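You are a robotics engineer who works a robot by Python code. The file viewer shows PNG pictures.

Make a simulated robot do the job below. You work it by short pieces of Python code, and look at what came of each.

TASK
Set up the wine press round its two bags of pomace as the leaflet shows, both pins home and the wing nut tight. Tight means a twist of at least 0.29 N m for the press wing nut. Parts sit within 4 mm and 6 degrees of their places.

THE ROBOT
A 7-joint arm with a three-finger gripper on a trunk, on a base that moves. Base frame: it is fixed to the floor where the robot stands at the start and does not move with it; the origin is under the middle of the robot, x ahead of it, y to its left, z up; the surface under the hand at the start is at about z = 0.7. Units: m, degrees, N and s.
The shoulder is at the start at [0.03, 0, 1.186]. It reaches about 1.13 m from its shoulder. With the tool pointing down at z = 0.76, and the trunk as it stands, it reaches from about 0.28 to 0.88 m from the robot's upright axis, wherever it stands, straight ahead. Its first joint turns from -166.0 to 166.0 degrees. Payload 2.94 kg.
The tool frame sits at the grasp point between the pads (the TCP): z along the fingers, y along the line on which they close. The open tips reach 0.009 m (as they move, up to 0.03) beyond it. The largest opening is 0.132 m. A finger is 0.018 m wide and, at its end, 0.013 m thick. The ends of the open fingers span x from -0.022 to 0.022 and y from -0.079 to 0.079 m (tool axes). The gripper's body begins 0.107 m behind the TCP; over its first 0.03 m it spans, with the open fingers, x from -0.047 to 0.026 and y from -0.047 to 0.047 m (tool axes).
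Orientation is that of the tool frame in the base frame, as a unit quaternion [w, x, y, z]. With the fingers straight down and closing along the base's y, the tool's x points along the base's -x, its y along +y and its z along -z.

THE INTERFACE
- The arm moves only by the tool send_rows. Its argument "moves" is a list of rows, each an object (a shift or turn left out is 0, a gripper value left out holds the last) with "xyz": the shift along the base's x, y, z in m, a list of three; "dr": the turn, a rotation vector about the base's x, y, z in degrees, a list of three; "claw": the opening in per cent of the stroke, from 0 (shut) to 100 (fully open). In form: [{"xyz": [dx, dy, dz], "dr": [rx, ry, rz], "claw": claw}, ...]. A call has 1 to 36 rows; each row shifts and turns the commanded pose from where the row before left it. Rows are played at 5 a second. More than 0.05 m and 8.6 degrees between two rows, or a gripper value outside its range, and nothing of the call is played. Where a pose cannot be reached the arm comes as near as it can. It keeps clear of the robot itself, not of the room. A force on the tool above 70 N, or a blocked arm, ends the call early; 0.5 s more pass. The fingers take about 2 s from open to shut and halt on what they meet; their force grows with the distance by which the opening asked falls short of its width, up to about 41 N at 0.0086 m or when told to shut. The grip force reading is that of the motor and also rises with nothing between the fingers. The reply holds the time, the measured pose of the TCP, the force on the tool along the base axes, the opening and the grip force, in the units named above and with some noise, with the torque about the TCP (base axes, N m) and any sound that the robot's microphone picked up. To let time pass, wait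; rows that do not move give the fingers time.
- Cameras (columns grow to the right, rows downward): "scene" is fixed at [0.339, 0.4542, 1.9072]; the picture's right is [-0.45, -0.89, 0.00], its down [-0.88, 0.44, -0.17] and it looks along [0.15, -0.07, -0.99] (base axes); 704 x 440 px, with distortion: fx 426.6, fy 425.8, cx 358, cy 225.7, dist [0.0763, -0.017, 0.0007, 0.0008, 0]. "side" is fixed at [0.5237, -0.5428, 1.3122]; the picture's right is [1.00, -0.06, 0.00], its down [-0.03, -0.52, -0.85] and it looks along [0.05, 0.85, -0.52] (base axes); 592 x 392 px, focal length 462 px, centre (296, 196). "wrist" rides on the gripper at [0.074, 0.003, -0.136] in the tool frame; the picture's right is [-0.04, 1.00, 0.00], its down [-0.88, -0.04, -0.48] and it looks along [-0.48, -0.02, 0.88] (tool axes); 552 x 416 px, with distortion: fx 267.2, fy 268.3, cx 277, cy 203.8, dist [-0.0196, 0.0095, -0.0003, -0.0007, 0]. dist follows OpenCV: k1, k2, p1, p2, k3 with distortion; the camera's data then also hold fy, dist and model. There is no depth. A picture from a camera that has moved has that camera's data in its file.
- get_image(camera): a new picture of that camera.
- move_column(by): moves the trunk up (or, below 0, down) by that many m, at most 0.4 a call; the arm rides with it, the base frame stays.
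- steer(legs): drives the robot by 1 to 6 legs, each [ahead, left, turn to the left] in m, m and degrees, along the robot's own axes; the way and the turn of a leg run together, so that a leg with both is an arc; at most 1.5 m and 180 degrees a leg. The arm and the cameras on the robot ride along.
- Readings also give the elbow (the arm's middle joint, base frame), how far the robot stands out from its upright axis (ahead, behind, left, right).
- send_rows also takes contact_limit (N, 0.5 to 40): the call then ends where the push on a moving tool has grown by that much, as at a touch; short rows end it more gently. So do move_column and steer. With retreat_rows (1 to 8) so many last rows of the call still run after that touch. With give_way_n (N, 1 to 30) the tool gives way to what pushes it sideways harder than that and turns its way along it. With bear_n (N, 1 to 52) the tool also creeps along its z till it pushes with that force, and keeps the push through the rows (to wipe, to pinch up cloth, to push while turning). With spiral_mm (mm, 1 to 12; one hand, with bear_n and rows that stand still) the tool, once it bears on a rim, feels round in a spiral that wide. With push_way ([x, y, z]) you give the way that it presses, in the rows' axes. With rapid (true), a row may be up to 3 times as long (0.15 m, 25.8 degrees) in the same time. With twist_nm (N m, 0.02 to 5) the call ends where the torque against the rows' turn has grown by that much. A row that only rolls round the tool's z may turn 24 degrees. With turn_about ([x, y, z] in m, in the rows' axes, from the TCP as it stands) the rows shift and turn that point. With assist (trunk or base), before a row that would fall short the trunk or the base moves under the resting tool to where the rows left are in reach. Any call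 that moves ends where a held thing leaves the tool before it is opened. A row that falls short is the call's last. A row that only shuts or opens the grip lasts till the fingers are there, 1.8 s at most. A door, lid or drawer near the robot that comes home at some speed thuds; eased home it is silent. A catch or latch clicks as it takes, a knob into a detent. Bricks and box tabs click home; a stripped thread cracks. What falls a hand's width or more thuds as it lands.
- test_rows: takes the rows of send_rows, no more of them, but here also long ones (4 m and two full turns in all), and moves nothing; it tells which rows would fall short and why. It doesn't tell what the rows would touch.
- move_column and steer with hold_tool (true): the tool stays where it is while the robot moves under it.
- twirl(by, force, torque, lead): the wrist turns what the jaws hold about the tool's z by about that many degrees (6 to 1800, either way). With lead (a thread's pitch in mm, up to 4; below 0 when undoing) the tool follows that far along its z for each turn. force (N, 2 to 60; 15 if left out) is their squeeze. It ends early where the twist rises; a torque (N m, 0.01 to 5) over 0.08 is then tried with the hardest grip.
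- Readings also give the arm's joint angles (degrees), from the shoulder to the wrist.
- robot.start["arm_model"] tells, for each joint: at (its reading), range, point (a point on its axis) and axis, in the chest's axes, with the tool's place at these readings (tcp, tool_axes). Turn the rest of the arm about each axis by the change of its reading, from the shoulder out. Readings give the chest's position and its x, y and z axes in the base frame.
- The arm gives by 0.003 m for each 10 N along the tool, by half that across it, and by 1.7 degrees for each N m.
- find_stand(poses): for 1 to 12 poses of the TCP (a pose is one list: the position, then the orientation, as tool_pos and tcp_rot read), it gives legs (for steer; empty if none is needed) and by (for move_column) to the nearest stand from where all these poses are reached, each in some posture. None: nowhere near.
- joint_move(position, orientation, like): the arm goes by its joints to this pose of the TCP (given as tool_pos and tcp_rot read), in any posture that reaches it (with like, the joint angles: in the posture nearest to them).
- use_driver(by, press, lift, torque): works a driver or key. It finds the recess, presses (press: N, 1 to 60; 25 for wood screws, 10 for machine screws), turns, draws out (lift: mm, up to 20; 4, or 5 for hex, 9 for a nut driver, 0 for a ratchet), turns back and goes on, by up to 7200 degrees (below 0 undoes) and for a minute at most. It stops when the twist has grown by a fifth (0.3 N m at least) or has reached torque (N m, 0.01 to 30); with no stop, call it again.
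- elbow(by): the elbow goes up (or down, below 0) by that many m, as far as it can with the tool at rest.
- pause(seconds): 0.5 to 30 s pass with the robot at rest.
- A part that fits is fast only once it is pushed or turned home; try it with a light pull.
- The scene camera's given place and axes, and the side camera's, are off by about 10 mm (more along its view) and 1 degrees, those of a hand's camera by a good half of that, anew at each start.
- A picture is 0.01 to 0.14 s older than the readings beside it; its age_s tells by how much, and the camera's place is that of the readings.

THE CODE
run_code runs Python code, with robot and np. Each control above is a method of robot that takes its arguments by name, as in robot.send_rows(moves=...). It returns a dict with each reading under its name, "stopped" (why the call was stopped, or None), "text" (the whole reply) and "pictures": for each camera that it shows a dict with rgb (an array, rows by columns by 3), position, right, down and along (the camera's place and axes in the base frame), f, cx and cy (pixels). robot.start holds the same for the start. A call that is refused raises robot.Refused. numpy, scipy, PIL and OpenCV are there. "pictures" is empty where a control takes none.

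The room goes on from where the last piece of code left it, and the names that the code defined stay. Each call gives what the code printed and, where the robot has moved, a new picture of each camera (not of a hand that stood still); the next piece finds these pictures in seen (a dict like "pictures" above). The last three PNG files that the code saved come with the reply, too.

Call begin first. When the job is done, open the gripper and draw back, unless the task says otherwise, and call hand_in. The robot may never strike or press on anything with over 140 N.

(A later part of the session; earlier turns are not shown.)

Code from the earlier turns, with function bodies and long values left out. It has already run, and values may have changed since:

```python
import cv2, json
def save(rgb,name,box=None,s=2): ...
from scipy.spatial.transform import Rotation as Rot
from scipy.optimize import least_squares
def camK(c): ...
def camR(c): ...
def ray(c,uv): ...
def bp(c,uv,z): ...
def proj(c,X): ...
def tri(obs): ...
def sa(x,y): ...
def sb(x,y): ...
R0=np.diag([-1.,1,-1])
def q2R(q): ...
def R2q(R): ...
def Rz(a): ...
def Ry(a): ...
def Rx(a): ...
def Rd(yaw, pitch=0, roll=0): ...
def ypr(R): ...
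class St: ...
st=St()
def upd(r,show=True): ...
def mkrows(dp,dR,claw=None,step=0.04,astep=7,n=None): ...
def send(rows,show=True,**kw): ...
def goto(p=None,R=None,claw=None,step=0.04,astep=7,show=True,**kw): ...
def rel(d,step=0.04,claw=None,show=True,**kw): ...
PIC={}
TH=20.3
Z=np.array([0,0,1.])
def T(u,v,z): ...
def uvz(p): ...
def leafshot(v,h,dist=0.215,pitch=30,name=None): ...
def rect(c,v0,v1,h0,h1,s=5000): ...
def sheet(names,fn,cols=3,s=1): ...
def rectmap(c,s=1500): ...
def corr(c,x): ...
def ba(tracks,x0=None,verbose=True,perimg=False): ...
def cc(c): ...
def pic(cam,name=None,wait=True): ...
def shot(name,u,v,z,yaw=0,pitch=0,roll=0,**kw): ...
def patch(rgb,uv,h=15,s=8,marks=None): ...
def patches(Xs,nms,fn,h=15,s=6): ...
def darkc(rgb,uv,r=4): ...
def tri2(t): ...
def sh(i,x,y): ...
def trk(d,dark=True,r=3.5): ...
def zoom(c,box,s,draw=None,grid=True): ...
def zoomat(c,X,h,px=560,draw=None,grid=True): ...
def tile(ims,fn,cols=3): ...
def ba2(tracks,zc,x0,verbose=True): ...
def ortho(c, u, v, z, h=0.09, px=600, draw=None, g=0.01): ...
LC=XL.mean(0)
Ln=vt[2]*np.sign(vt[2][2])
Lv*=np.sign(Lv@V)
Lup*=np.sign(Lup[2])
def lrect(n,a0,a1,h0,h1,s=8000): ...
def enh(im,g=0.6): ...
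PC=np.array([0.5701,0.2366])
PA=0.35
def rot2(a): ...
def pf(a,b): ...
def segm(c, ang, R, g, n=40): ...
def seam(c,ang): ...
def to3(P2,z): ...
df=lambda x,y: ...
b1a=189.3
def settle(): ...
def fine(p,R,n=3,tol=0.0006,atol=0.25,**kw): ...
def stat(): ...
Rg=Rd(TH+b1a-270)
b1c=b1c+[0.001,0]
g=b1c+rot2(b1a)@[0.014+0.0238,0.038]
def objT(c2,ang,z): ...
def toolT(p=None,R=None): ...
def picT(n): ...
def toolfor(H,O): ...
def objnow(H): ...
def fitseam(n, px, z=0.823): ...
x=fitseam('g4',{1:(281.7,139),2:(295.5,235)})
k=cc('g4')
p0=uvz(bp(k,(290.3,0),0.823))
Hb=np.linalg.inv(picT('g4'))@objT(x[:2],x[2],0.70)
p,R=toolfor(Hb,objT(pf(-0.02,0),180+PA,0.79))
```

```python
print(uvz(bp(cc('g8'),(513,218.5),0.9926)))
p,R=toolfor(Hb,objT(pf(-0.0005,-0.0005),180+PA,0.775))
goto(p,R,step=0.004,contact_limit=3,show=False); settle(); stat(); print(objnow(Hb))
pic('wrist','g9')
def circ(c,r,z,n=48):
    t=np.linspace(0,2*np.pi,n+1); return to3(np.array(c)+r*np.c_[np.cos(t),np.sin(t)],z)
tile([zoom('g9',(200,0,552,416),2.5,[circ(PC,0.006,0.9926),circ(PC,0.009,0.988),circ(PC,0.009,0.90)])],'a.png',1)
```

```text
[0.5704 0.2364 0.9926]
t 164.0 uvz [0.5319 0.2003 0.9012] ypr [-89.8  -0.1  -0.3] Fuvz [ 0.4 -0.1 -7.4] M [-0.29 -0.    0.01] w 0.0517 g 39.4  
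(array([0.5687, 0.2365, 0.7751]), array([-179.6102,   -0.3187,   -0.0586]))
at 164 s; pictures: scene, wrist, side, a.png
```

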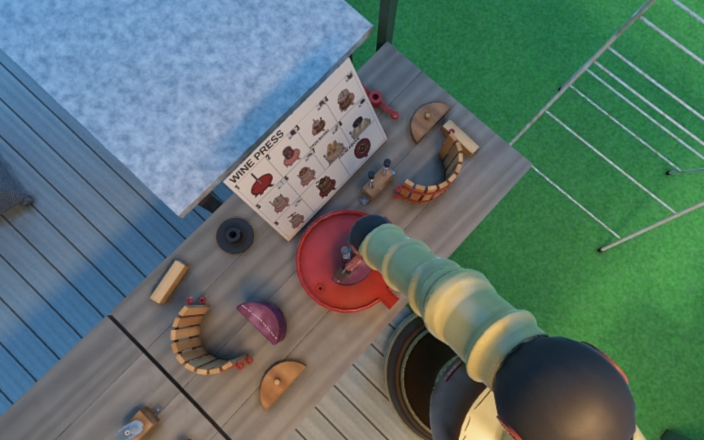

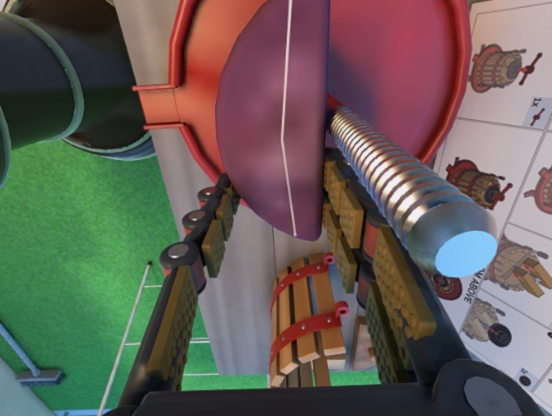

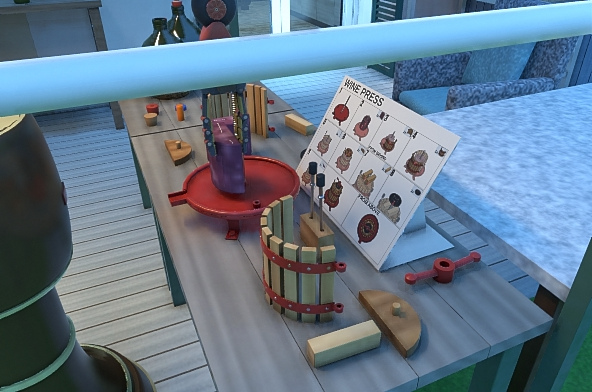

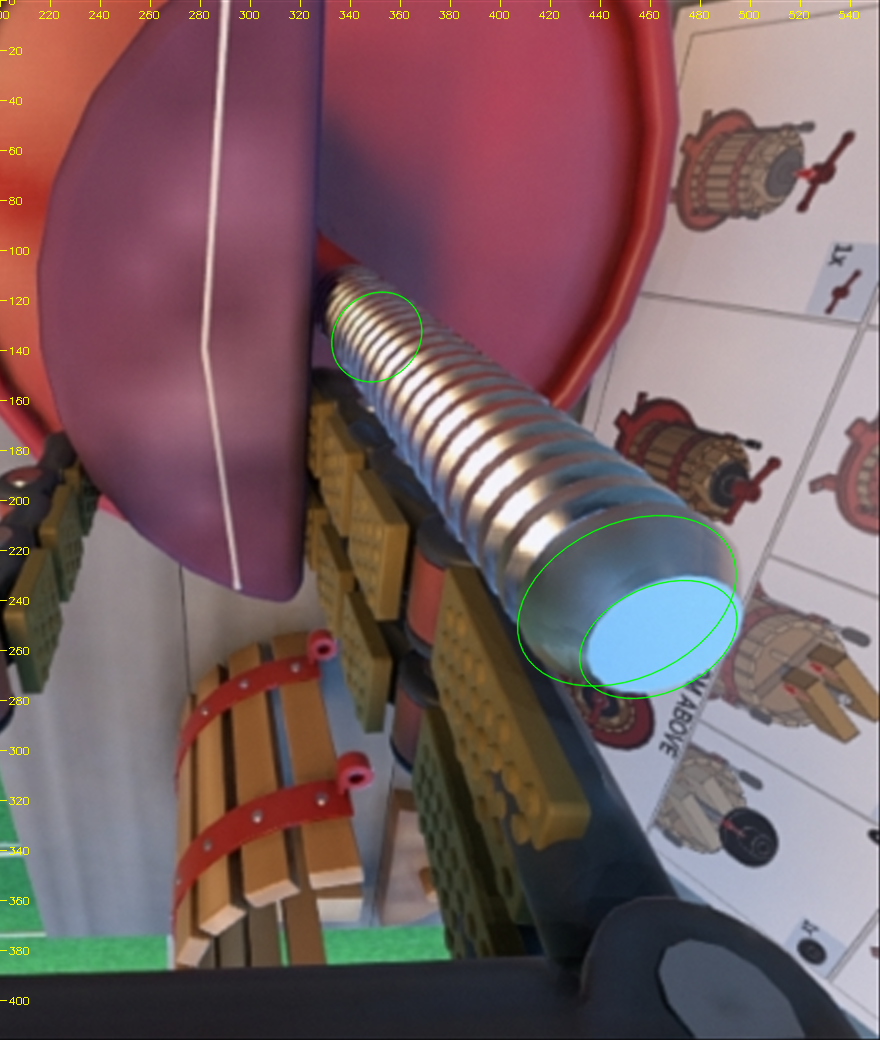

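```python
r=send(mkrows(T(0.0005,0,-0.025),np.eye(3),step=0.0015),contact_limit=6,show=False); print(r['stopped']); settle(); stat(); print(objnow(Hb))
```

```text
stopped in row 14: the force on the tool changed by as much as was asked; the commanded pose now lies on the row's line, as far along as the tool got
t 168.2 uvz [0.5343 0.2    0.8846] ypr [-89.8  -0.1  -0.3] Fuvz [ 0.  -0.4 -6.4] M [-0.    0.14  0.01] w 0.0517 g 38.8  
(array([0.5711, 0.2362, 0.7585]), array([-179.6102,   -0.3187,   -0.0586]))
at 168 s; pictures: scene, wrist, side
```

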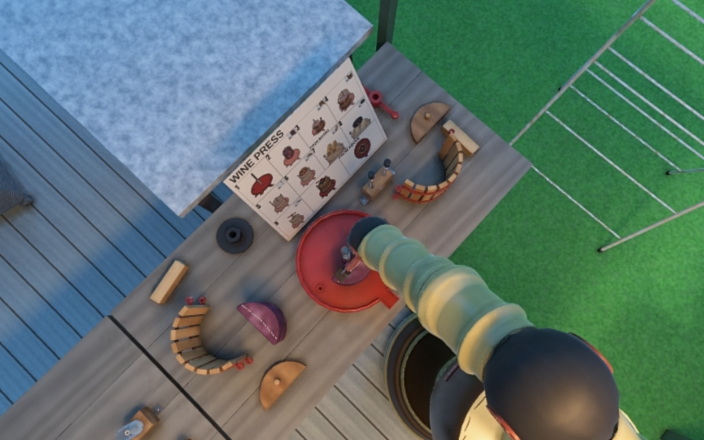

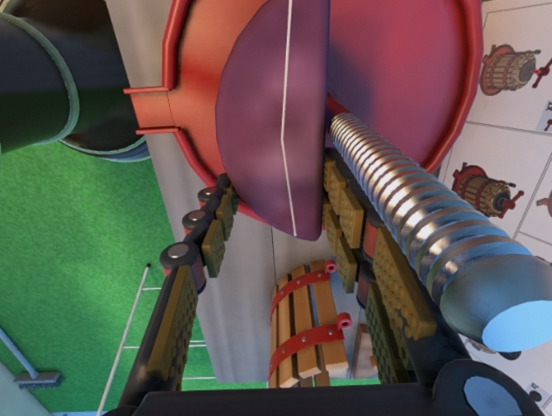

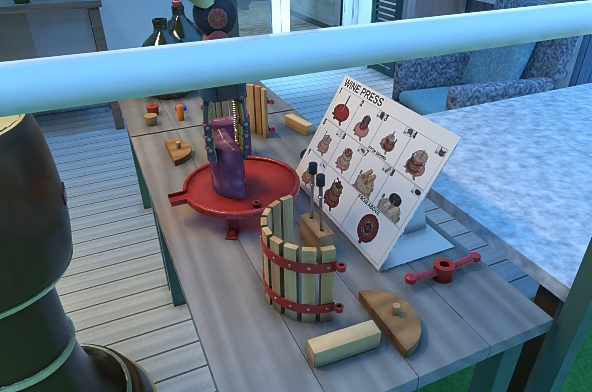

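```python
rel(T(-0.001,0,-0.0015),show=False); settle(); stat(); print(objnow(Hb))
if st.r['mean force'][2]<-3:
    rel(T(0,0,-0.0012),show=False); settle(); stat(); print(objnow(Hb))
```

```text
t 169.4 uvz [0.5335 0.1995 0.8861] ypr [-89.8  -0.1  -0.3] Fuvz [ 0.9  0.5 -2.7] M [-0.23 -0.02  0.03] w 0.0517 g 39.2  
(array([0.5703, 0.2357, 0.76  ]), array([-179.6102,   -0.3187,   -0.0586]))
at 169 s; pictures: scene, wrist, side
```

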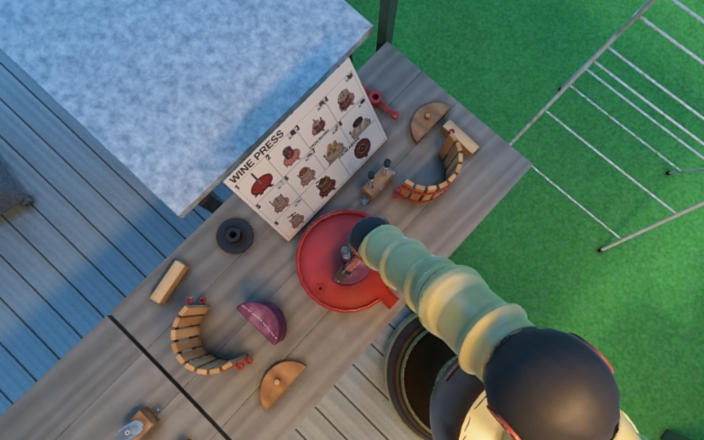

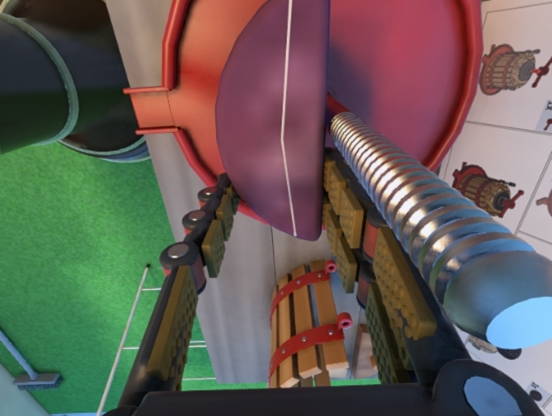

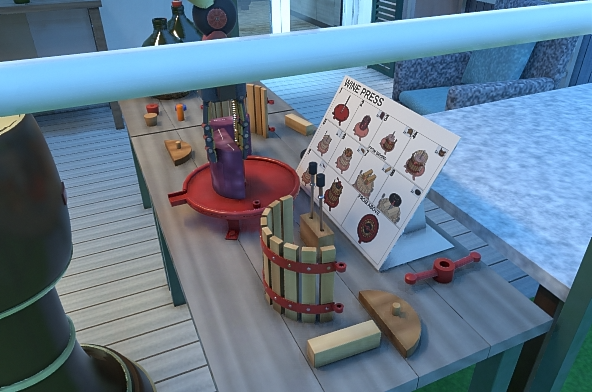

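```python
rel(T(0,0,-0.0008),show=False); settle(); stat()
send([{'claw':48}],show=False); settle(); stat()
rel(T(0,-0.002,0.05),step=0.01,contact_limit=4,show=False); settle(); stat()
pic('wrist','g10')
rel([0,0,0.10],show=False); settle(); stat()
pic('wrist','g11')
ZF=0.759
dr_=[segm(PC,180+PA,.068,.014),seam(PC,180+PA),[PC]]
tile([ortho(n,0.55,0.2366,ZF+0.123,0.085,800,dr_) for n in ['g10','g11']],'a.png',2)
```

```text
t 170.1 uvz [0.5334 0.1996 0.8861] ypr [-89.8  -0.1  -0.2] Fuvz [ 1.7 -0.8 -2.2] M [-0.23 -0.03 -0.01] w 0.0517 g 39.1  
t 172.5 uvz [0.5319 0.1985 0.8858] ypr [-89.8  -0.   -0.2] Fuvz [0.2 0.4 0. ] M [ 0.01 -0.01  0.03] w 0.0631 g 0.1  
t 175.4 uvz [0.5329 0.1993 0.9346] ypr [-89.8  -0.   -0.2] Fuvz [ 0.  -0.1 -0.2] M [ 0.01 -0.01 -0.02] w 0.0631 g 0.0  
t 177.5 uvz [0.5308 0.2007 1.0344] ypr [-89.7  -0.1  -0.1] Fuvz [ 0.1 -0.2  0. ] M [-0.01  0.   -0.03] w 0.0631 g 0.0
at 178 s; pictures: scene, wrist, side, a.png
```

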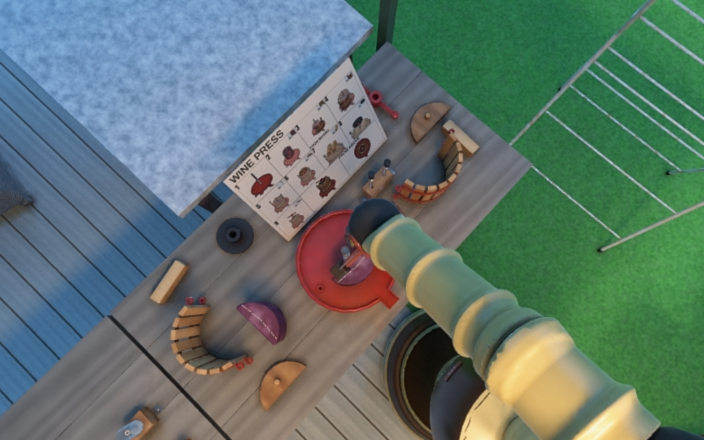

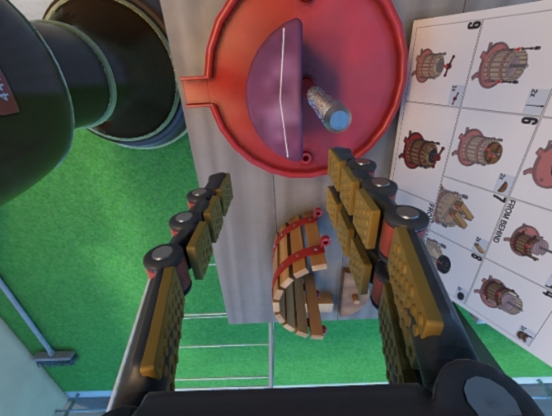

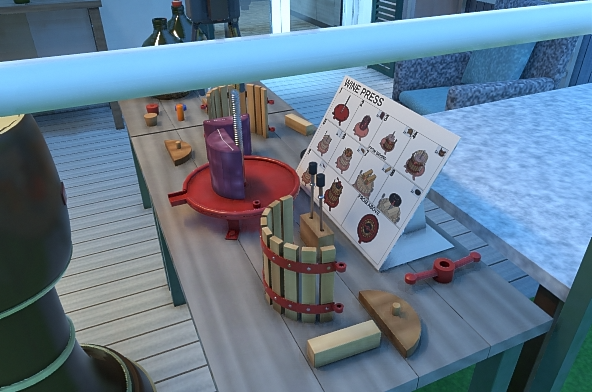

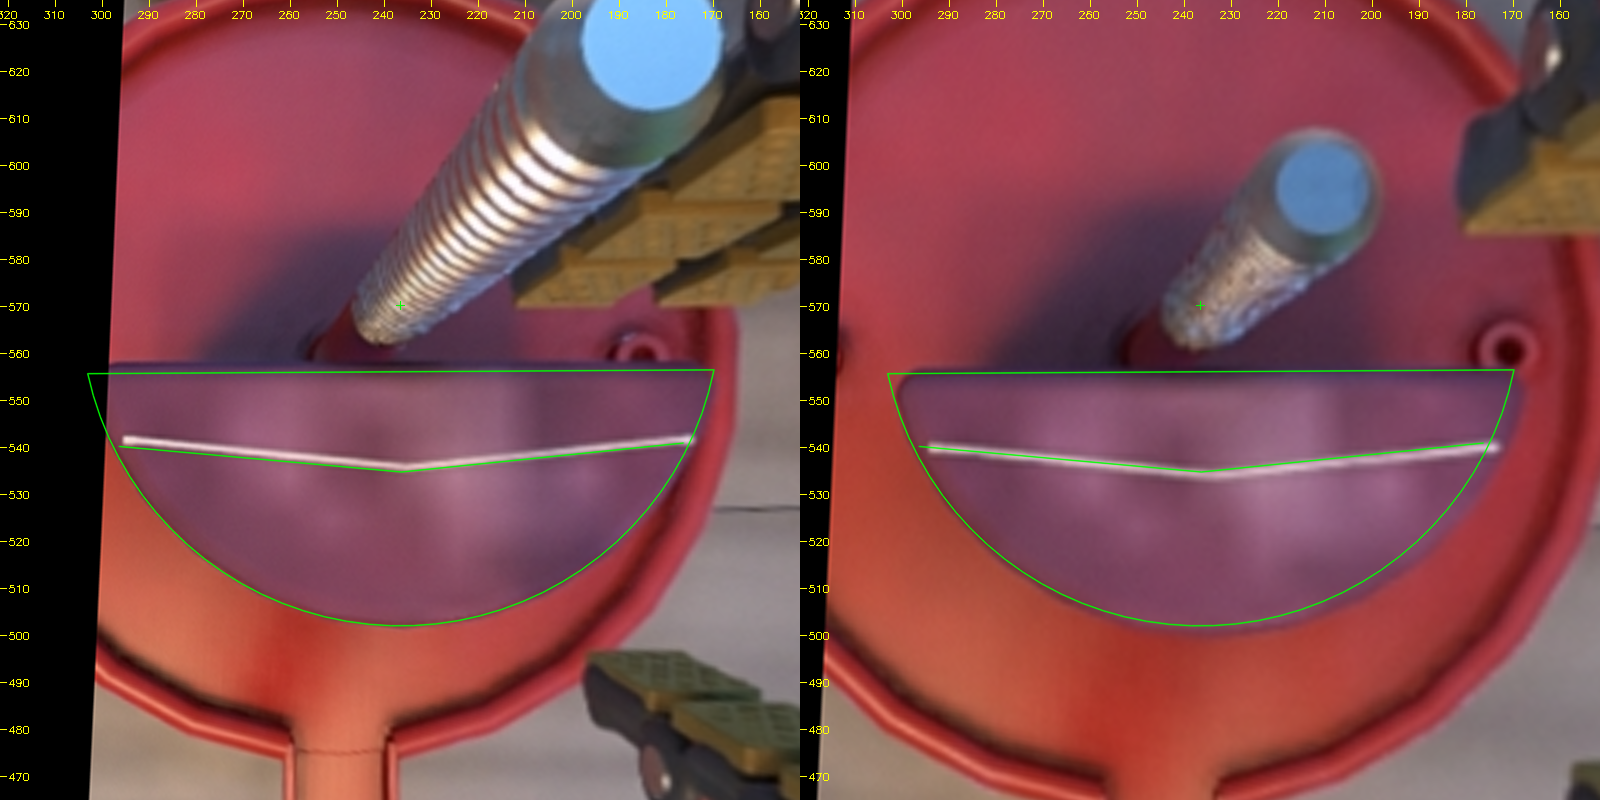

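```python
def top_c(c):
    # centre of the spindle's flat top, by its colour, in a rectified view
    im=ortho(c,PC[0],PC[1],0.9926,0.012,120,g=1).astype(float)
    ref=np.median(im[50:70,50:70].reshape(-1,3),0); d=np.linalg.norm(im-ref,axis=2)
    m=(d<28).astype(np.uint8); n,l=cv2.connectedComponents(m); m=l==l[60,60]
    yy,xx=np.nonzero(m); return np.array([(60-yy.mean())/5,(60-xx.mean())/5,np.sqrt(m.sum()/np.pi)/5])
cum=np.zeros(3); p0=uvz(st.p)
for d in [(0,0,0),(0,0,0),(1,0,0),(1,0,0),(1,0,0),(-1,0,0),(-1,0,0),(-1,0,0),(0,1,0),(0,1,0),(0,1,0),(0,-1,0),(0,-1,0),(0,-1,0),(10,0,0),(-10,0,0),(0,10,0),(0,-10,0)]:
    rel(T(*(np.array(d)/1000)),show=False); c=pic('wrist'); cum+=d
    e=top_c(c); rd=(uvz(st.p)-p0)*1000
    print(cum,'read',rd.round(1),'ypr',ypr(st.R).round(1),'cam',((uvz(c['position'])-p0)*1000).round(1),'err',e.round(1),'true-cmd',(rd[:2]-e[:2]-cum[:2]).round(1))
```

```text
[0. 0. 0.] read [0. 0. 0.] ypr [-69.5  -0.   -0.2] cam [  2.4  71.8 135.6] err [ 0.6 -1.7  5.6] true-cmd [-0.6  1.7]
[0. 0. 0.] read [0.  0.  0.1] ypr [-69.5  -0.   -0.2] cam [  2.4  71.8 135.6] err [ 0.6 -1.7  5.6] true-cmd [-0.6  1.7]
[1. 0. 0.] read [ 1.1 -1.4  0.3] ypr [-69.5  -0.   -0.2] cam [  2.7  71.7 136. ] err [ 0.1 -1.   5.6] true-cmd [-0.  -0.4]
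[2. 0. 0.] read [ 1.6 -1.9  0. ] ypr [-69.5  -0.   -0.2] cam [  4.9  71.  135.6] err [ 1.  -1.5  5.6] true-cmd [-1.4 -0.4]
[3. 0. 0.] read [ 4.3 -0.8  0.1] ypr [-69.5  -0.   -0.2] cam [  5.9  70.9 135.6] err [ 1.  -1.2  5.7] true-cmd [0.3 0.3]
[2. 0. 0.] read [ 4.4 -0.9  0.1] ypr [-69.5   0.   -0.3] cam [  5.9  70.8 135.6] err [ 1.  -1.2  5.7] true-cmd [1.4 0.3]
[1. 0. 0.] read [ 1.7 -1.9 -0.9] ypr [-69.5  -0.   -0.2] cam [  5.3  71.  135.4] err [ 1.4 -0.8  5.7] true-cmd [-0.7 -1.2]
[0. 0. 0.] read [ 1.  -3.4 -0.2] ypr [-69.5   0.   -0.3] cam [  4.   70.4 136. ] err [ 1.4 -0.6  5.7] true-cmd [-0.4 -2.8]
[0. 1. 0.] read [ 2.2 -2.   0.2] ypr [-69.5  -0.   -0.2] cam [  2.7  71.6 134.9] err [-0.2 -0.5  5.7] true-cmd [ 2.3 -2.5]
[0. 2. 0.] read [ 1.1 -1.1 -0.4] ypr [-69.5  -0.   -0.2] cam [  5.2  72.7 133.4] err [ 2.2 -0.4  5.6] true-cmd [-1.1 -2.8]
[0. 3. 0.] read [1.4 0.3 0.2] ypr [-69.5  -0.   -0.2] cam [  3.4  73.8 135.2] err [ 0.5 -0.2  5.6] true-cmd [ 0.9 -2.4]
[0. 2. 0.] read [-0.  -2.   0.1] ypr [-69.5  -0.   -0.2] cam [  4.7  73.2 136.8] err [2.  0.3 5.7] true-cmd [-2.  -4.3]
[0. 1. 0.] read [ 1.  -1.9  0.3] ypr [-69.5  -0.   -0.2] cam [  4.1  72.7 135.5] err [1.8 0.1 5.7] true-cmd [-0.8 -3. ]
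[0. 0. 0.] read [ 1.9 -3.2 -0.3] ypr [-69.5   0.   -0.3] cam [  5.   70.1 135.1] err [ 1.8 -0.9  5.7] true-cmd [ 0.1 -2.2]
[10.  0.  0.] read [11.5 -3.   0.2] ypr [-69.5   0.   -0.3] cam [ 15.2  70.3 135.7] err [ 1.6 -0.5  6. ] true-cmd [-0.1 -2.5]
[0. 0. 0.] read [ 2.4 -2.6  0.2] ypr [-69.4   0.1  -0.1] cam [  4.6  70.1 136.3] err [ 1.1 -1.   5.7] true-cmd [ 1.4 -1.6]
[ 0. 10.  0.] read [ 1.1  7.8 -1.2] ypr [-69.4   0.1  -0.1] cam [  3.2  80.5 134.7] err [ 1.2 -0.1  5.4] true-cmd [-0.1 -2.1]
[0. 0. 0.] read [ 1.4 -1.8 -1.5] ypr [-69.4   0.1  -0.1] cam [  2.9  71.1 134.5] err [ 0.4 -0.7  5.7] true-cmd [ 0.9 -1.1]
at 196 s; pictures: scene, wrist, side
```

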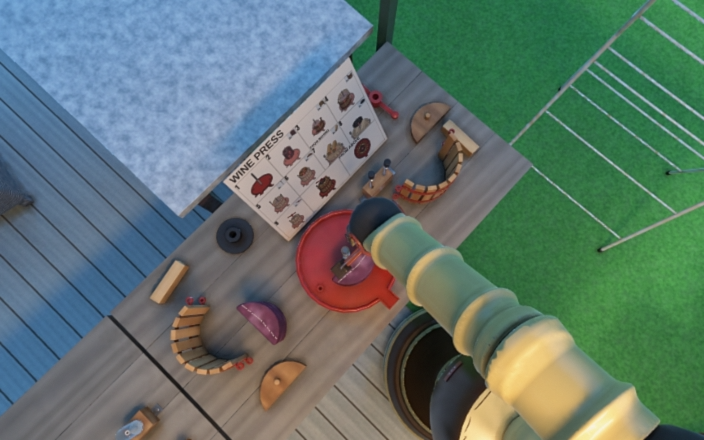

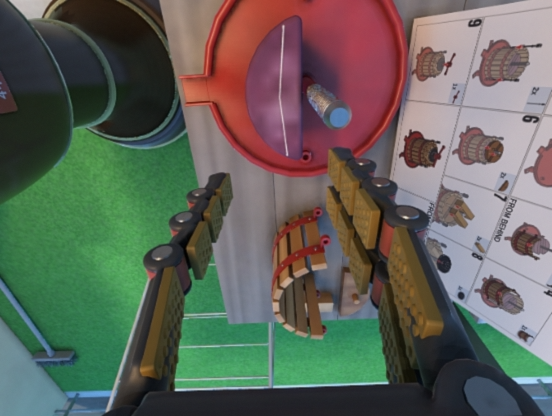

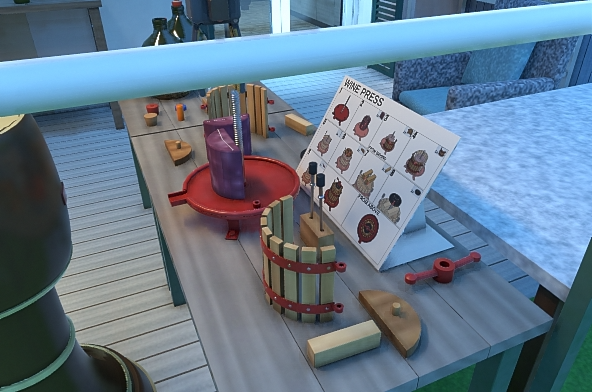

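```python
ds=np.array([(c['position']-c['tp'])@c['tR'] for n,c in PIC.items() if c['rgb'].shape[0]==416 and n[0] in 'rlgft']); print(ds.mean(0),ds.std(0),len(ds))
camT=ds.mean(0)
def pic(cam,name=None,wait=True):
    if wait: settle()
    c=dict(robot.get_image(camera=cam)['pictures'][cam]); c['tp']=st.p.copy(); c['tR']=st.R.copy()
    if cam=='wrist':
        c['position']=(np.array(c['position'])+st.p+st.R@camT)/2; c['tp']=c['position']-st.R@camT
    if name: PIC[name]=c
    return c
goto(T(0.53,0.20,1.07),None,show=False)
b2a=270.8; b2c=np.array([0.619,0.494])-rot2(b2a)@[0.0353,0]
g=b2c+rot2(b2a)@[0.0385,0.037]; Rg=Rd(TH+b2a-270)
goto(T(g[0],g[1],1.07),Rg,claw=65,show=False)
goto(T(g[0],g[1],0.88),Rg,show=False)
pic('wrist','h1'); stat()
tile([ortho('h1',0.62,0.49,0.823,0.09,900,[segm(b2c,b2a,.068,.014),seam(b2c,b2a)])],'a.png',1)
```

```text
[ 0.0739  0.0028 -0.1351] [0.001  0.0007 0.0008] 33
t 203.4 uvz [0.6552 0.4925 0.8773] ypr [ 0.5 -0.2 -0.1] Fuvz [-0.5  0.   0. ] M [-0.01  0.03 -0.01] w 0.0859 g 0.0
at 203 s; pictures: scene, wrist, side, a.png
```

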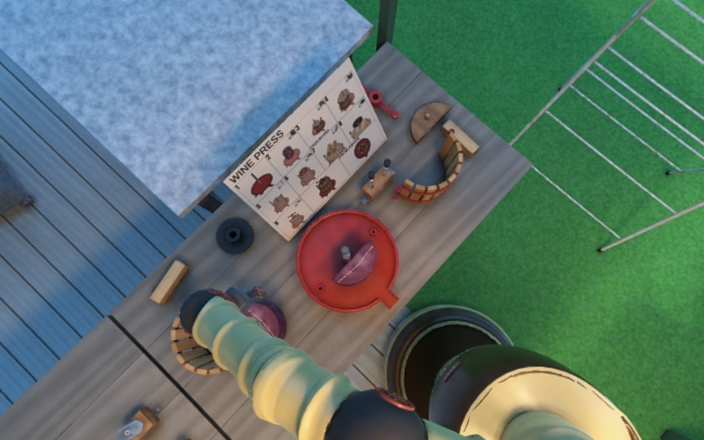

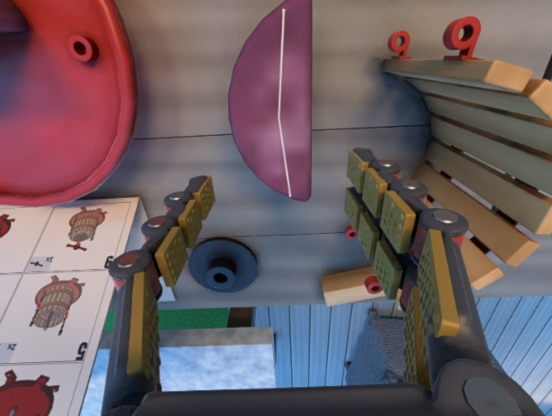

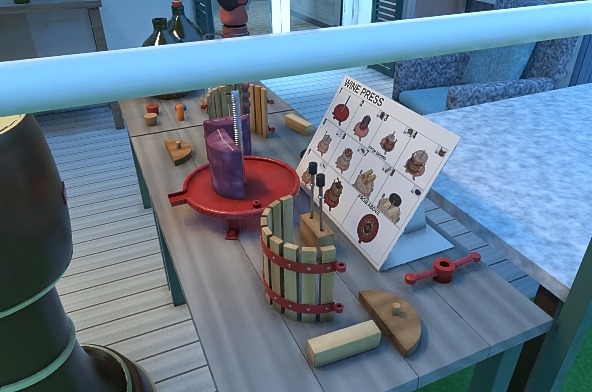

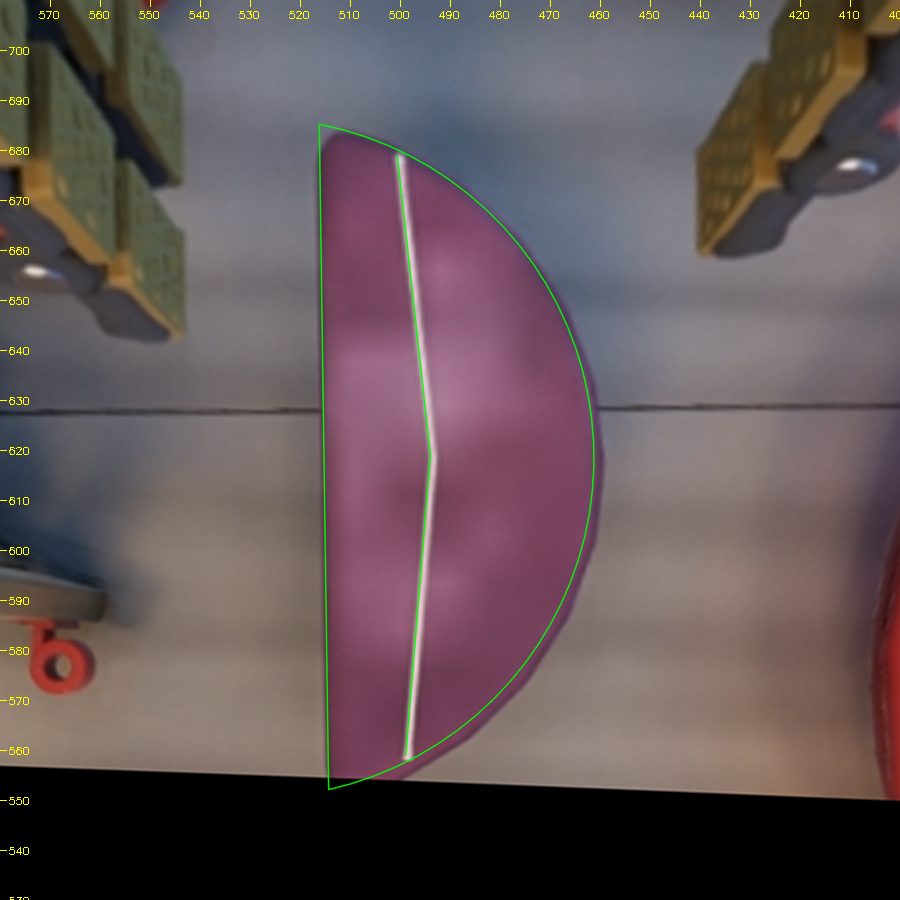

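```python
goto(T(g[0],g[1],0.826),Rg,step=0.01,contact_limit=5,show=False); settle(); stat()
send([{'claw':44}],show=False)
send([{'claw':0}],show=False); settle(); stat()
pic('wrist','h2')
rel([0,0,0.02],step=0.005,show=False); settle(); stat()
rel([0,0,0.15],step=0.02,show=False); settle(); stat()
pic('wrist','h3')
tile([zoom(n,(200,0,380,250),3) for n in ['g4','h2','h3']],'a.png',3)
```

```text
t 206.9 uvz [0.6565 0.4907 0.8261] ypr [1.  0.5 0.1] Fuvz [ 0.1 -0.1 -0.1] M [0.02 0.02 0.  ] w 0.0859 g 0.1  
t 209.8 uvz [0.6567 0.491  0.8276] ypr [ 0.7  0.3 -0.1] Fuvz [-0.2  2.6  1.4] M [ 0.07  0.06 -0.11] w 0.0511 g 39.1  
t 212.1 uvz [0.6564 0.4885 0.8468] ypr [0.9 0.4 0. ] Fuvz [ 0.1  0.2 -7.5] M [ 0.01 -0.27 -0.01] w 0.0511 g 39.9  
t 214.6 uvz [0.6572 0.491  0.9979] ypr [0.9 0.5 0. ] Fuvz [ 0.3  0.1 -7.4] M [ 0.01 -0.26  0.01] w 0.0511 g 39.7
at 215 s; pictures: scene, wrist, side, a.png
```

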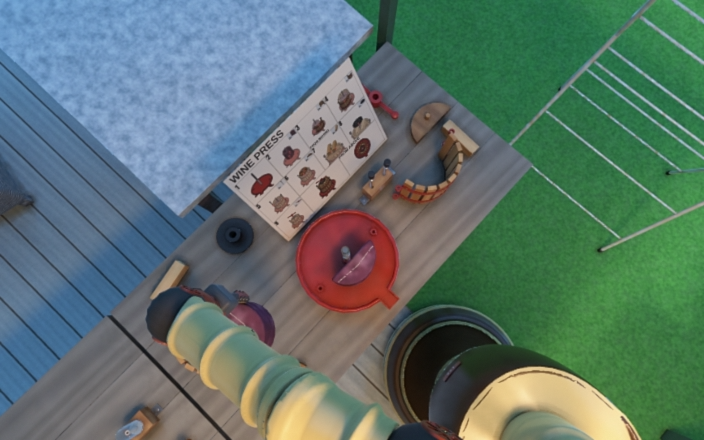

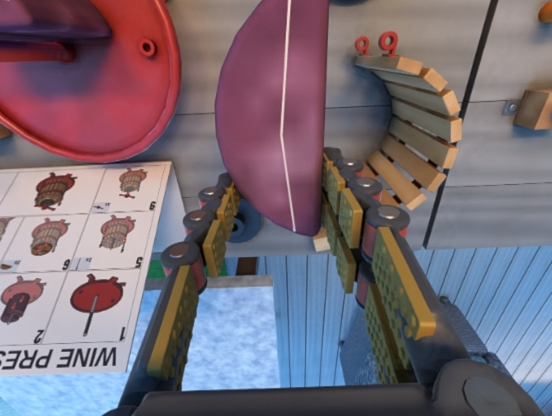

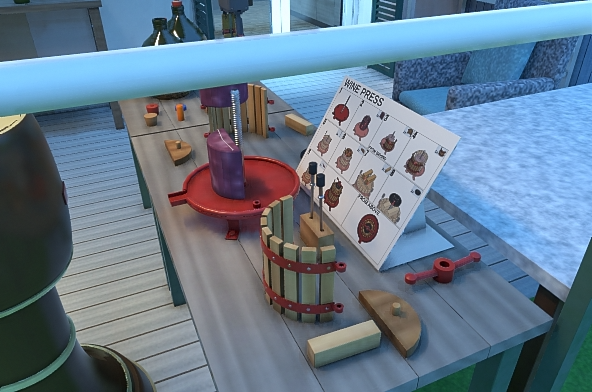

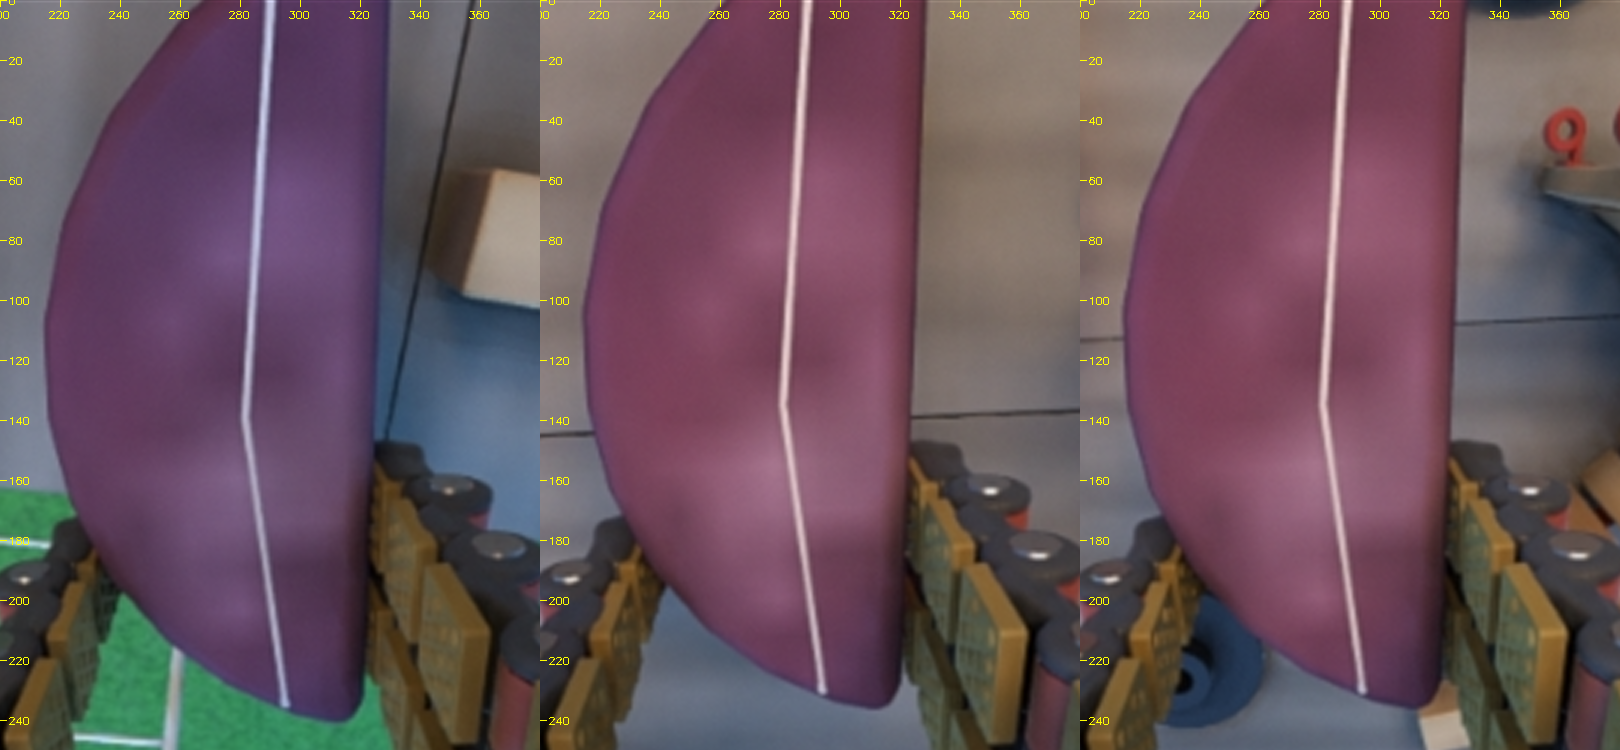

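```python
x=fitseam('h2',{1:(281,135),2:(294.2,230.3)})
Hb=np.linalg.inv(picT('h2'))@objT(x[:2],x[2],0.70); print(Hb)
p,R=toolfor(Hb,objT(pf(0.025,0.12),PA,0.88)); print(uvz(p),ypr(R))
goto(p,R,step=0.02,astep=6,show=False)
p,R=toolfor(Hb,objT(pf(0.025,0),PA,0.88)); goto(p,R,step=0.02,show=False)
p,R=toolfor(Hb,objT(pf(0.02,0),PA,0.79))
goto(p,R,step=0.01,contact_limit=5,show=False); settle(); stat(); print(objnow(Hb))
c=pic('wrist','h4'); print(top_c(c))
```

```text
seam fit [  0.6186   0.5291 -89.476 ] [-0.1 -0.   0.1  0. ]
[[ 0.0027 -1.     -0.0059  0.0389]
 [-1.     -0.0027 -0.0011  0.0382]
 [ 0.0011  0.0059 -1.      0.1274]
 [ 0.      0.      0.      1.    ]]
[0.632  0.3952 1.0077] [110.805    0.3381  -0.0626]
t 224.9 uvz [0.6273 0.2746 0.9169] ypr [90.6  0.4 -0.2] Fuvz [ 0.2 -0.7 -7. ] M [0.26 0.   0.01] w 0.0511 g 38.8  
(array([0.5899, 0.2362, 0.7892]), array([ 0.4806, -0.0905,  0.0457]))
[ 1.0746 -1.5229  5.7414]
at 225 s; pictures: scene, wrist, side
```

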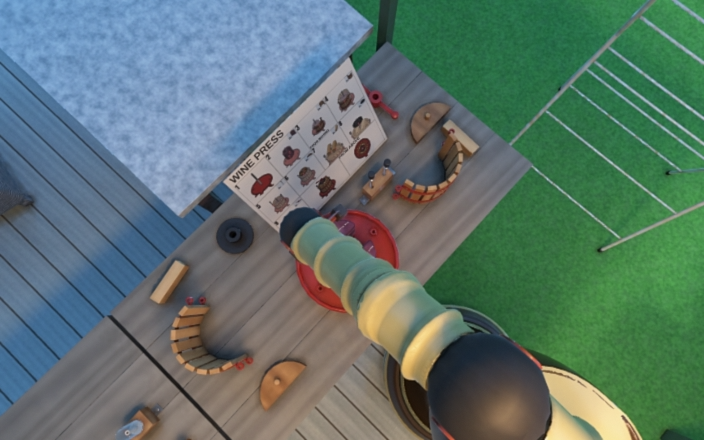

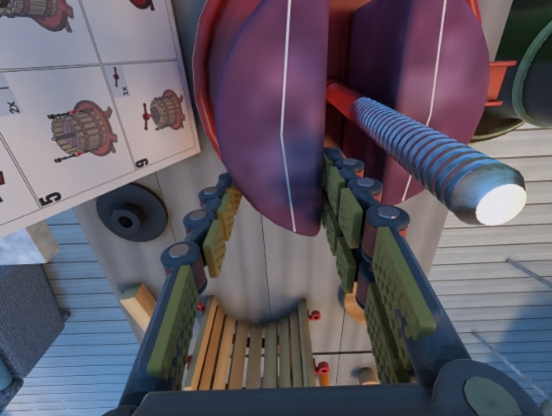

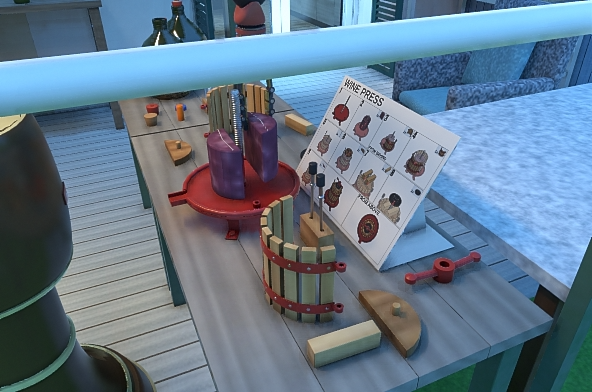

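```python
def objrel(c,H,e=None):
    M=toolT(c['tp'],c['tR'])@H
    if e is None: e=top_c(c)
    o=uvz(M[:3,3]); a=Rot.from_matrix(Rz(-TH)@M[:3,:3]).as_euler('ZYX',degrees=True)
    d=(o[:2]-PC)*1000-e[:2]; print('obj rel mm',d.round(1),'z',o[2].round(4),'ang',a.round(1),'top',np.round(e,1)); return d
d=objrel(c,Hb)
rel(T((0.5-d[0])/1000,-d[1]/1000,-0.018),step=0.004,contact_limit=3,show=False)
c=pic('wrist','h5'); stat(); d=objrel(c,Hb)
```

```text
obj rel mm [18.2  1.7] z 0.7897 ang [ 0.5 -0.1  0. ] top [ 1.1 -1.5  5.7]
t 227.9 uvz [0.6108 0.2735 0.899 ] ypr [90.6  0.4 -0.2] Fuvz [ 0.3 -0.  -7.3] M [ 0.29  0.03 -0.02] w 0.0511 g 39.4  
obj rel mm [ 2.6 -1.1] z 0.772 ang [ 0.5 -0.1  0. ] top [ 0.3 -0.3  5.1]
at 228 s; pictures: scene, wrist, side
```

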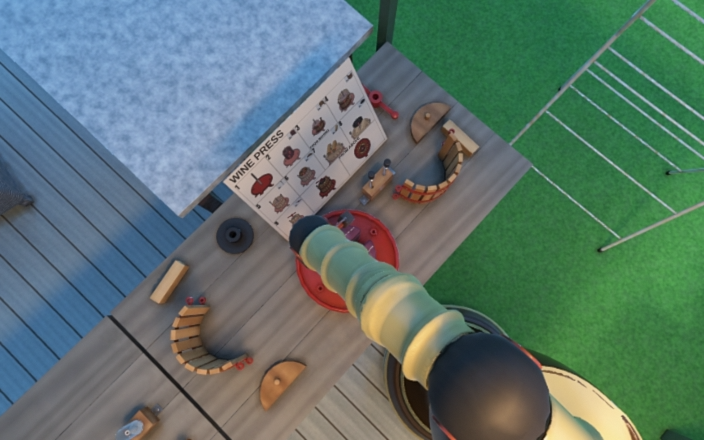

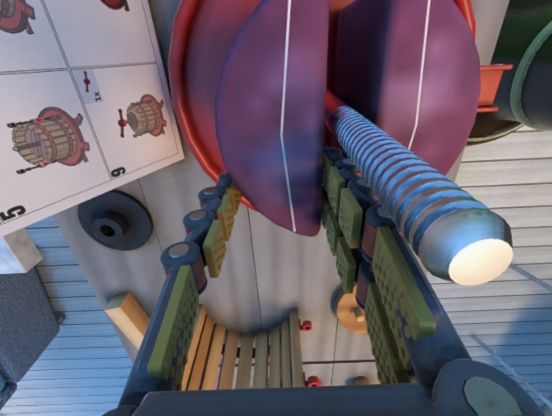

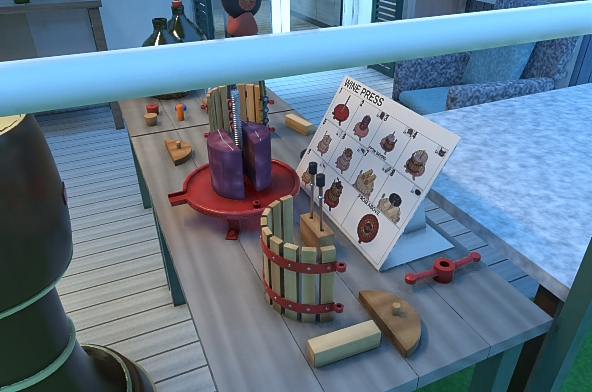

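```python
rel(T(-0.0015,0.0007,-0.005),step=0.003,contact_limit=3,show=False)
r=send(mkrows(T(0,0,-0.02),np.eye(3),step=0.0015),contact_limit=6,show=False); print(r['stopped']); settle(); stat(); print(objnow(Hb))
for i in range(3):
    if st.r['mean force'][2]<-3: rel(T(0,0,-0.001),show=False); settle(); stat()
send([{'claw':45}],show=False); settle(); stat()
rel(T(0,0.001,0.05),step=0.01,contact_limit=4,show=False); settle(); stat()
rel([0,0,0.10],claw=60,show=False)
c=shot('h6',0.57,0.30,1.04,90); e=top_c(c); print(e)
c=shot('h7',0.64,0.237,1.04,0); e2=top_c(c); print(e2)
def dbags(e):
    o=PC+e[:2]/1000
    return [segm(o,180+PA,.068,.014),seam(o,180+PA),segm(o,PA,.068,.014),seam(o,PA),[o]]
tile([ortho('h6',PC[0],PC[1],ZF+0.123,0.085,800,dbags(e)),ortho('h7',PC[0],PC[1],ZF+0.123,0.085,800,dbags(e2))],'a.png',2)
```

```text
stopped in row 8: the force on the tool changed by as much as was asked; the commanded pose now lies on the row's line, as far along as the tool got
t 231.4 uvz [0.6091 0.2754 0.8877] ypr [90.6  0.2 -0.1] Fuvz [ 0.2  0.  -6.9] M [ 0.28  0.01 -0.04] w 0.0511 g 38.6  
(array([0.5716, 0.2366, 0.7601]), array([ 0.4807, -0.0615, -0.1137]))
t 232.3 uvz [0.6093 0.2754 0.8878] ypr [90.6  0.2 -0.1] Fuvz [-1.4  0.5 -3. ] M [0.26 0.01 0.01] w 0.0511 g 39.4  
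t 233.1 uvz [0.6092 0.2755 0.8878] ypr [90.6  0.2 -0.1] Fuvz [-1.3  1.  -2.3] M [ 0.24 -0.05  0.  ] w 0.0511 g 39.4  
t 234.8 uvz [0.6086 0.2769 0.8885] ypr [90.6  0.2 -0.3] Fuvz [ 0.  -0.1  0.4] M [0.05 0.01 0.01] w 0.0592 g 0.1  
t 237.9 uvz [0.6096 0.2764 0.9361] ypr [90.5  0.6 -0. ] Fuvz [0.  0.1 0.7] M [-0.01  0.01 -0.02] w 0.0592 g 0.0  
h6 [0.57   0.2991 1.0403] [110.4   0.    0.2] [0.02, -0.07, -0.28] None
[ 0.8264 -0.8513  6.407 ]
h7 [0.6398 0.2383 1.0407] [20.   0.2  0.1] [0.28, 0.1, -0.37] None
[2.1287 0.9482 8.612 ]
at 244 s; pictures: scene, wrist, side, a.png
```

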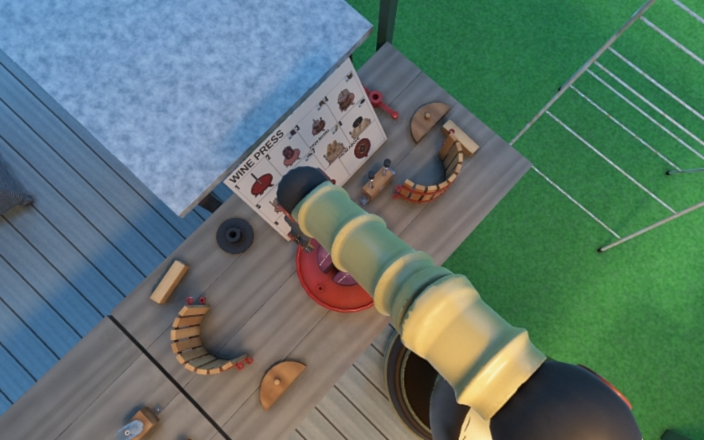

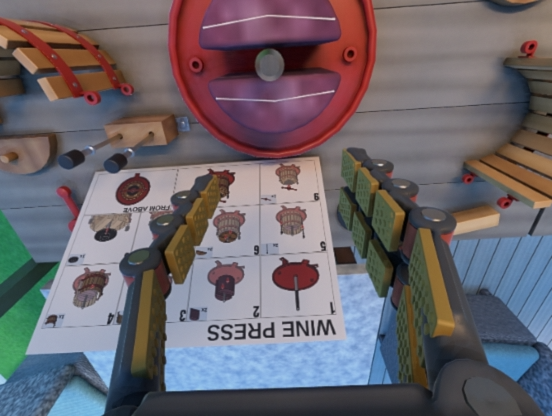

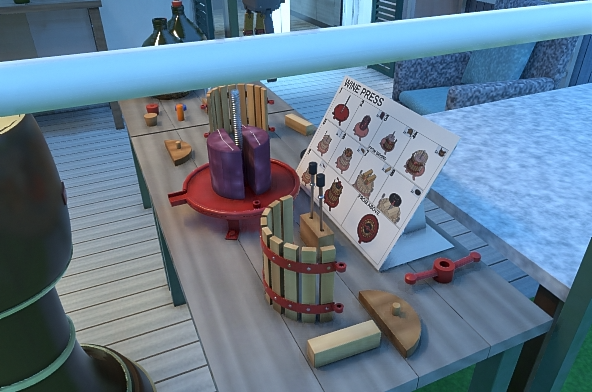

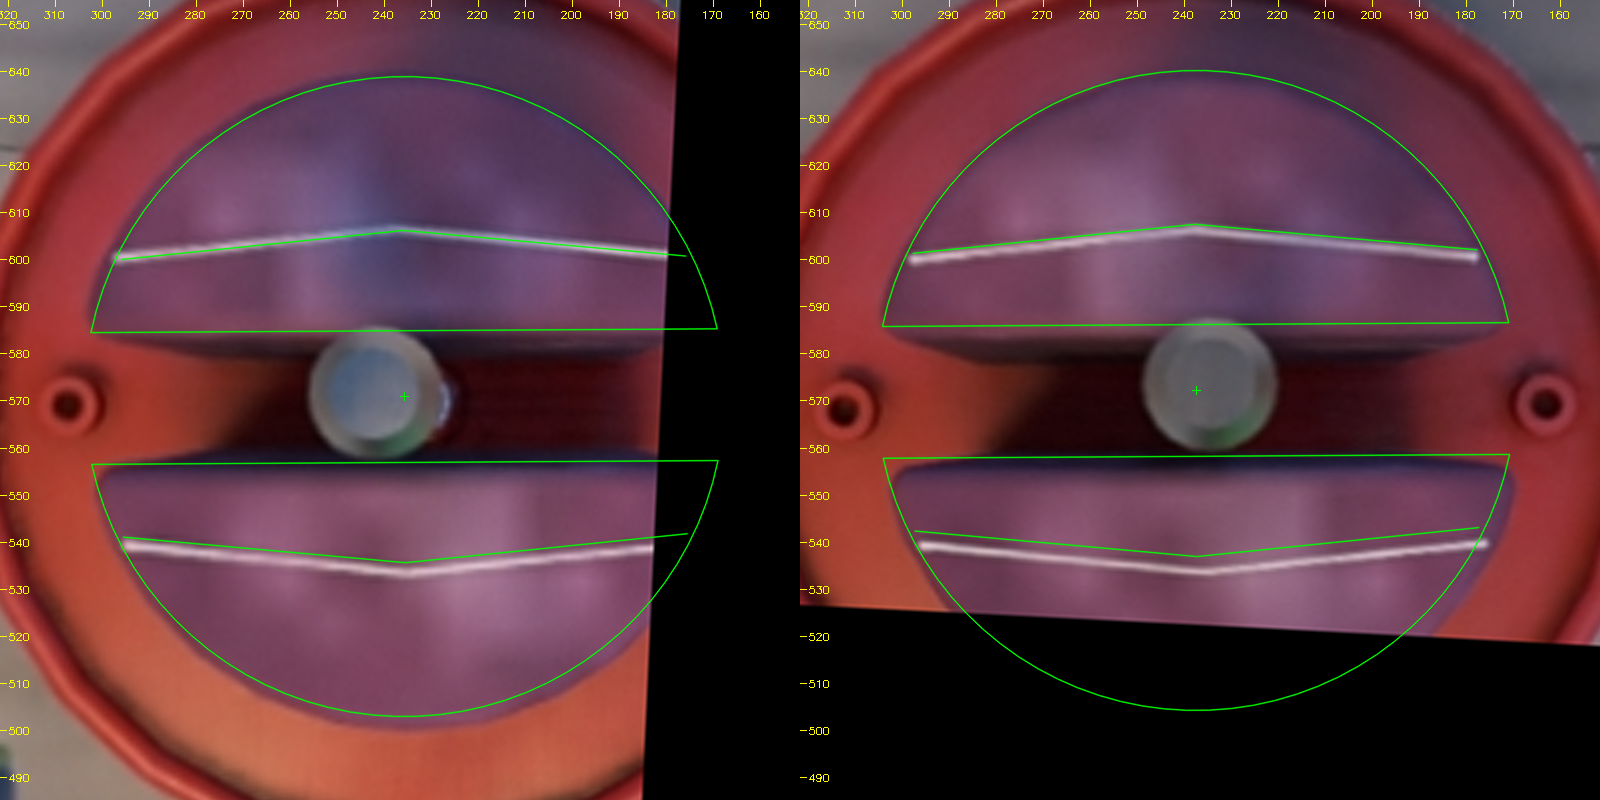

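```python
def closeshot(a,h,name,yaw=165,lean=13,dist=0.115,row=45,go=True):
    # camera on the leaflet's side of the hand; the spot is seen near the top of the picture
    R=Rz(TH)@Ry(-lean)@Rz(yaw)@R0
    Xs=LC-a*Lv+h*Lup
    k=cc('h7'); d_t=PIC['h7']['tR'].T@ray(k,(277,row))
    C=Xs-dist*(R@d_t); p=C-R@camT
    pts=np.array([[x,y,0.03] for x in (-.022,.022) for y in (-.025,.025)]+[[x,y,z] for x in (.05,.10) for y in (-.02,.02) for z in (-.115,-.17)])@R.T+p
    print('tcp',uvz(p),'cam',uvz(C),'min gap',((pts-LC)@Ln).min())
    if go:
        goto(p+Ln*0.03+Z*0.05,R,show=False); goto(p,R,step=0.01,contact_limit=3,show=False); pic('wrist',name); stat()
    return p,R
p,R=closeshot(0.015,0.04,'K2',go=False)
goto(T(0.68,0.15,1.06),Rd(TH+60),claw=10,show=False)
goto(T(0.70,0.15,1.06),R,show=False); stat(); print(st.r['joint angles'])
print(robot.test_rows(moves=mkrows(p-st.p,np.eye(3)))['text'])
```

```text
tcp [0.7761 0.1754 0.8583] cam [0.8146 0.1536 1.0059] min gap -0.000806576505582615
t 250.7 uvz [0.6993 0.1498 1.0603] ypr [-198.9  -12.7   -3.8] Fuvz [-0.1  0.5 -0.2] M [-0.03  0.01  0.02] w 0.0129 g 0.0  
[10.6, 19.2, 27.1, 79.1, 4.3, 42.0, -175.0]
every row is in reach
at 251 s; pictures: scene, wrist, side
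```

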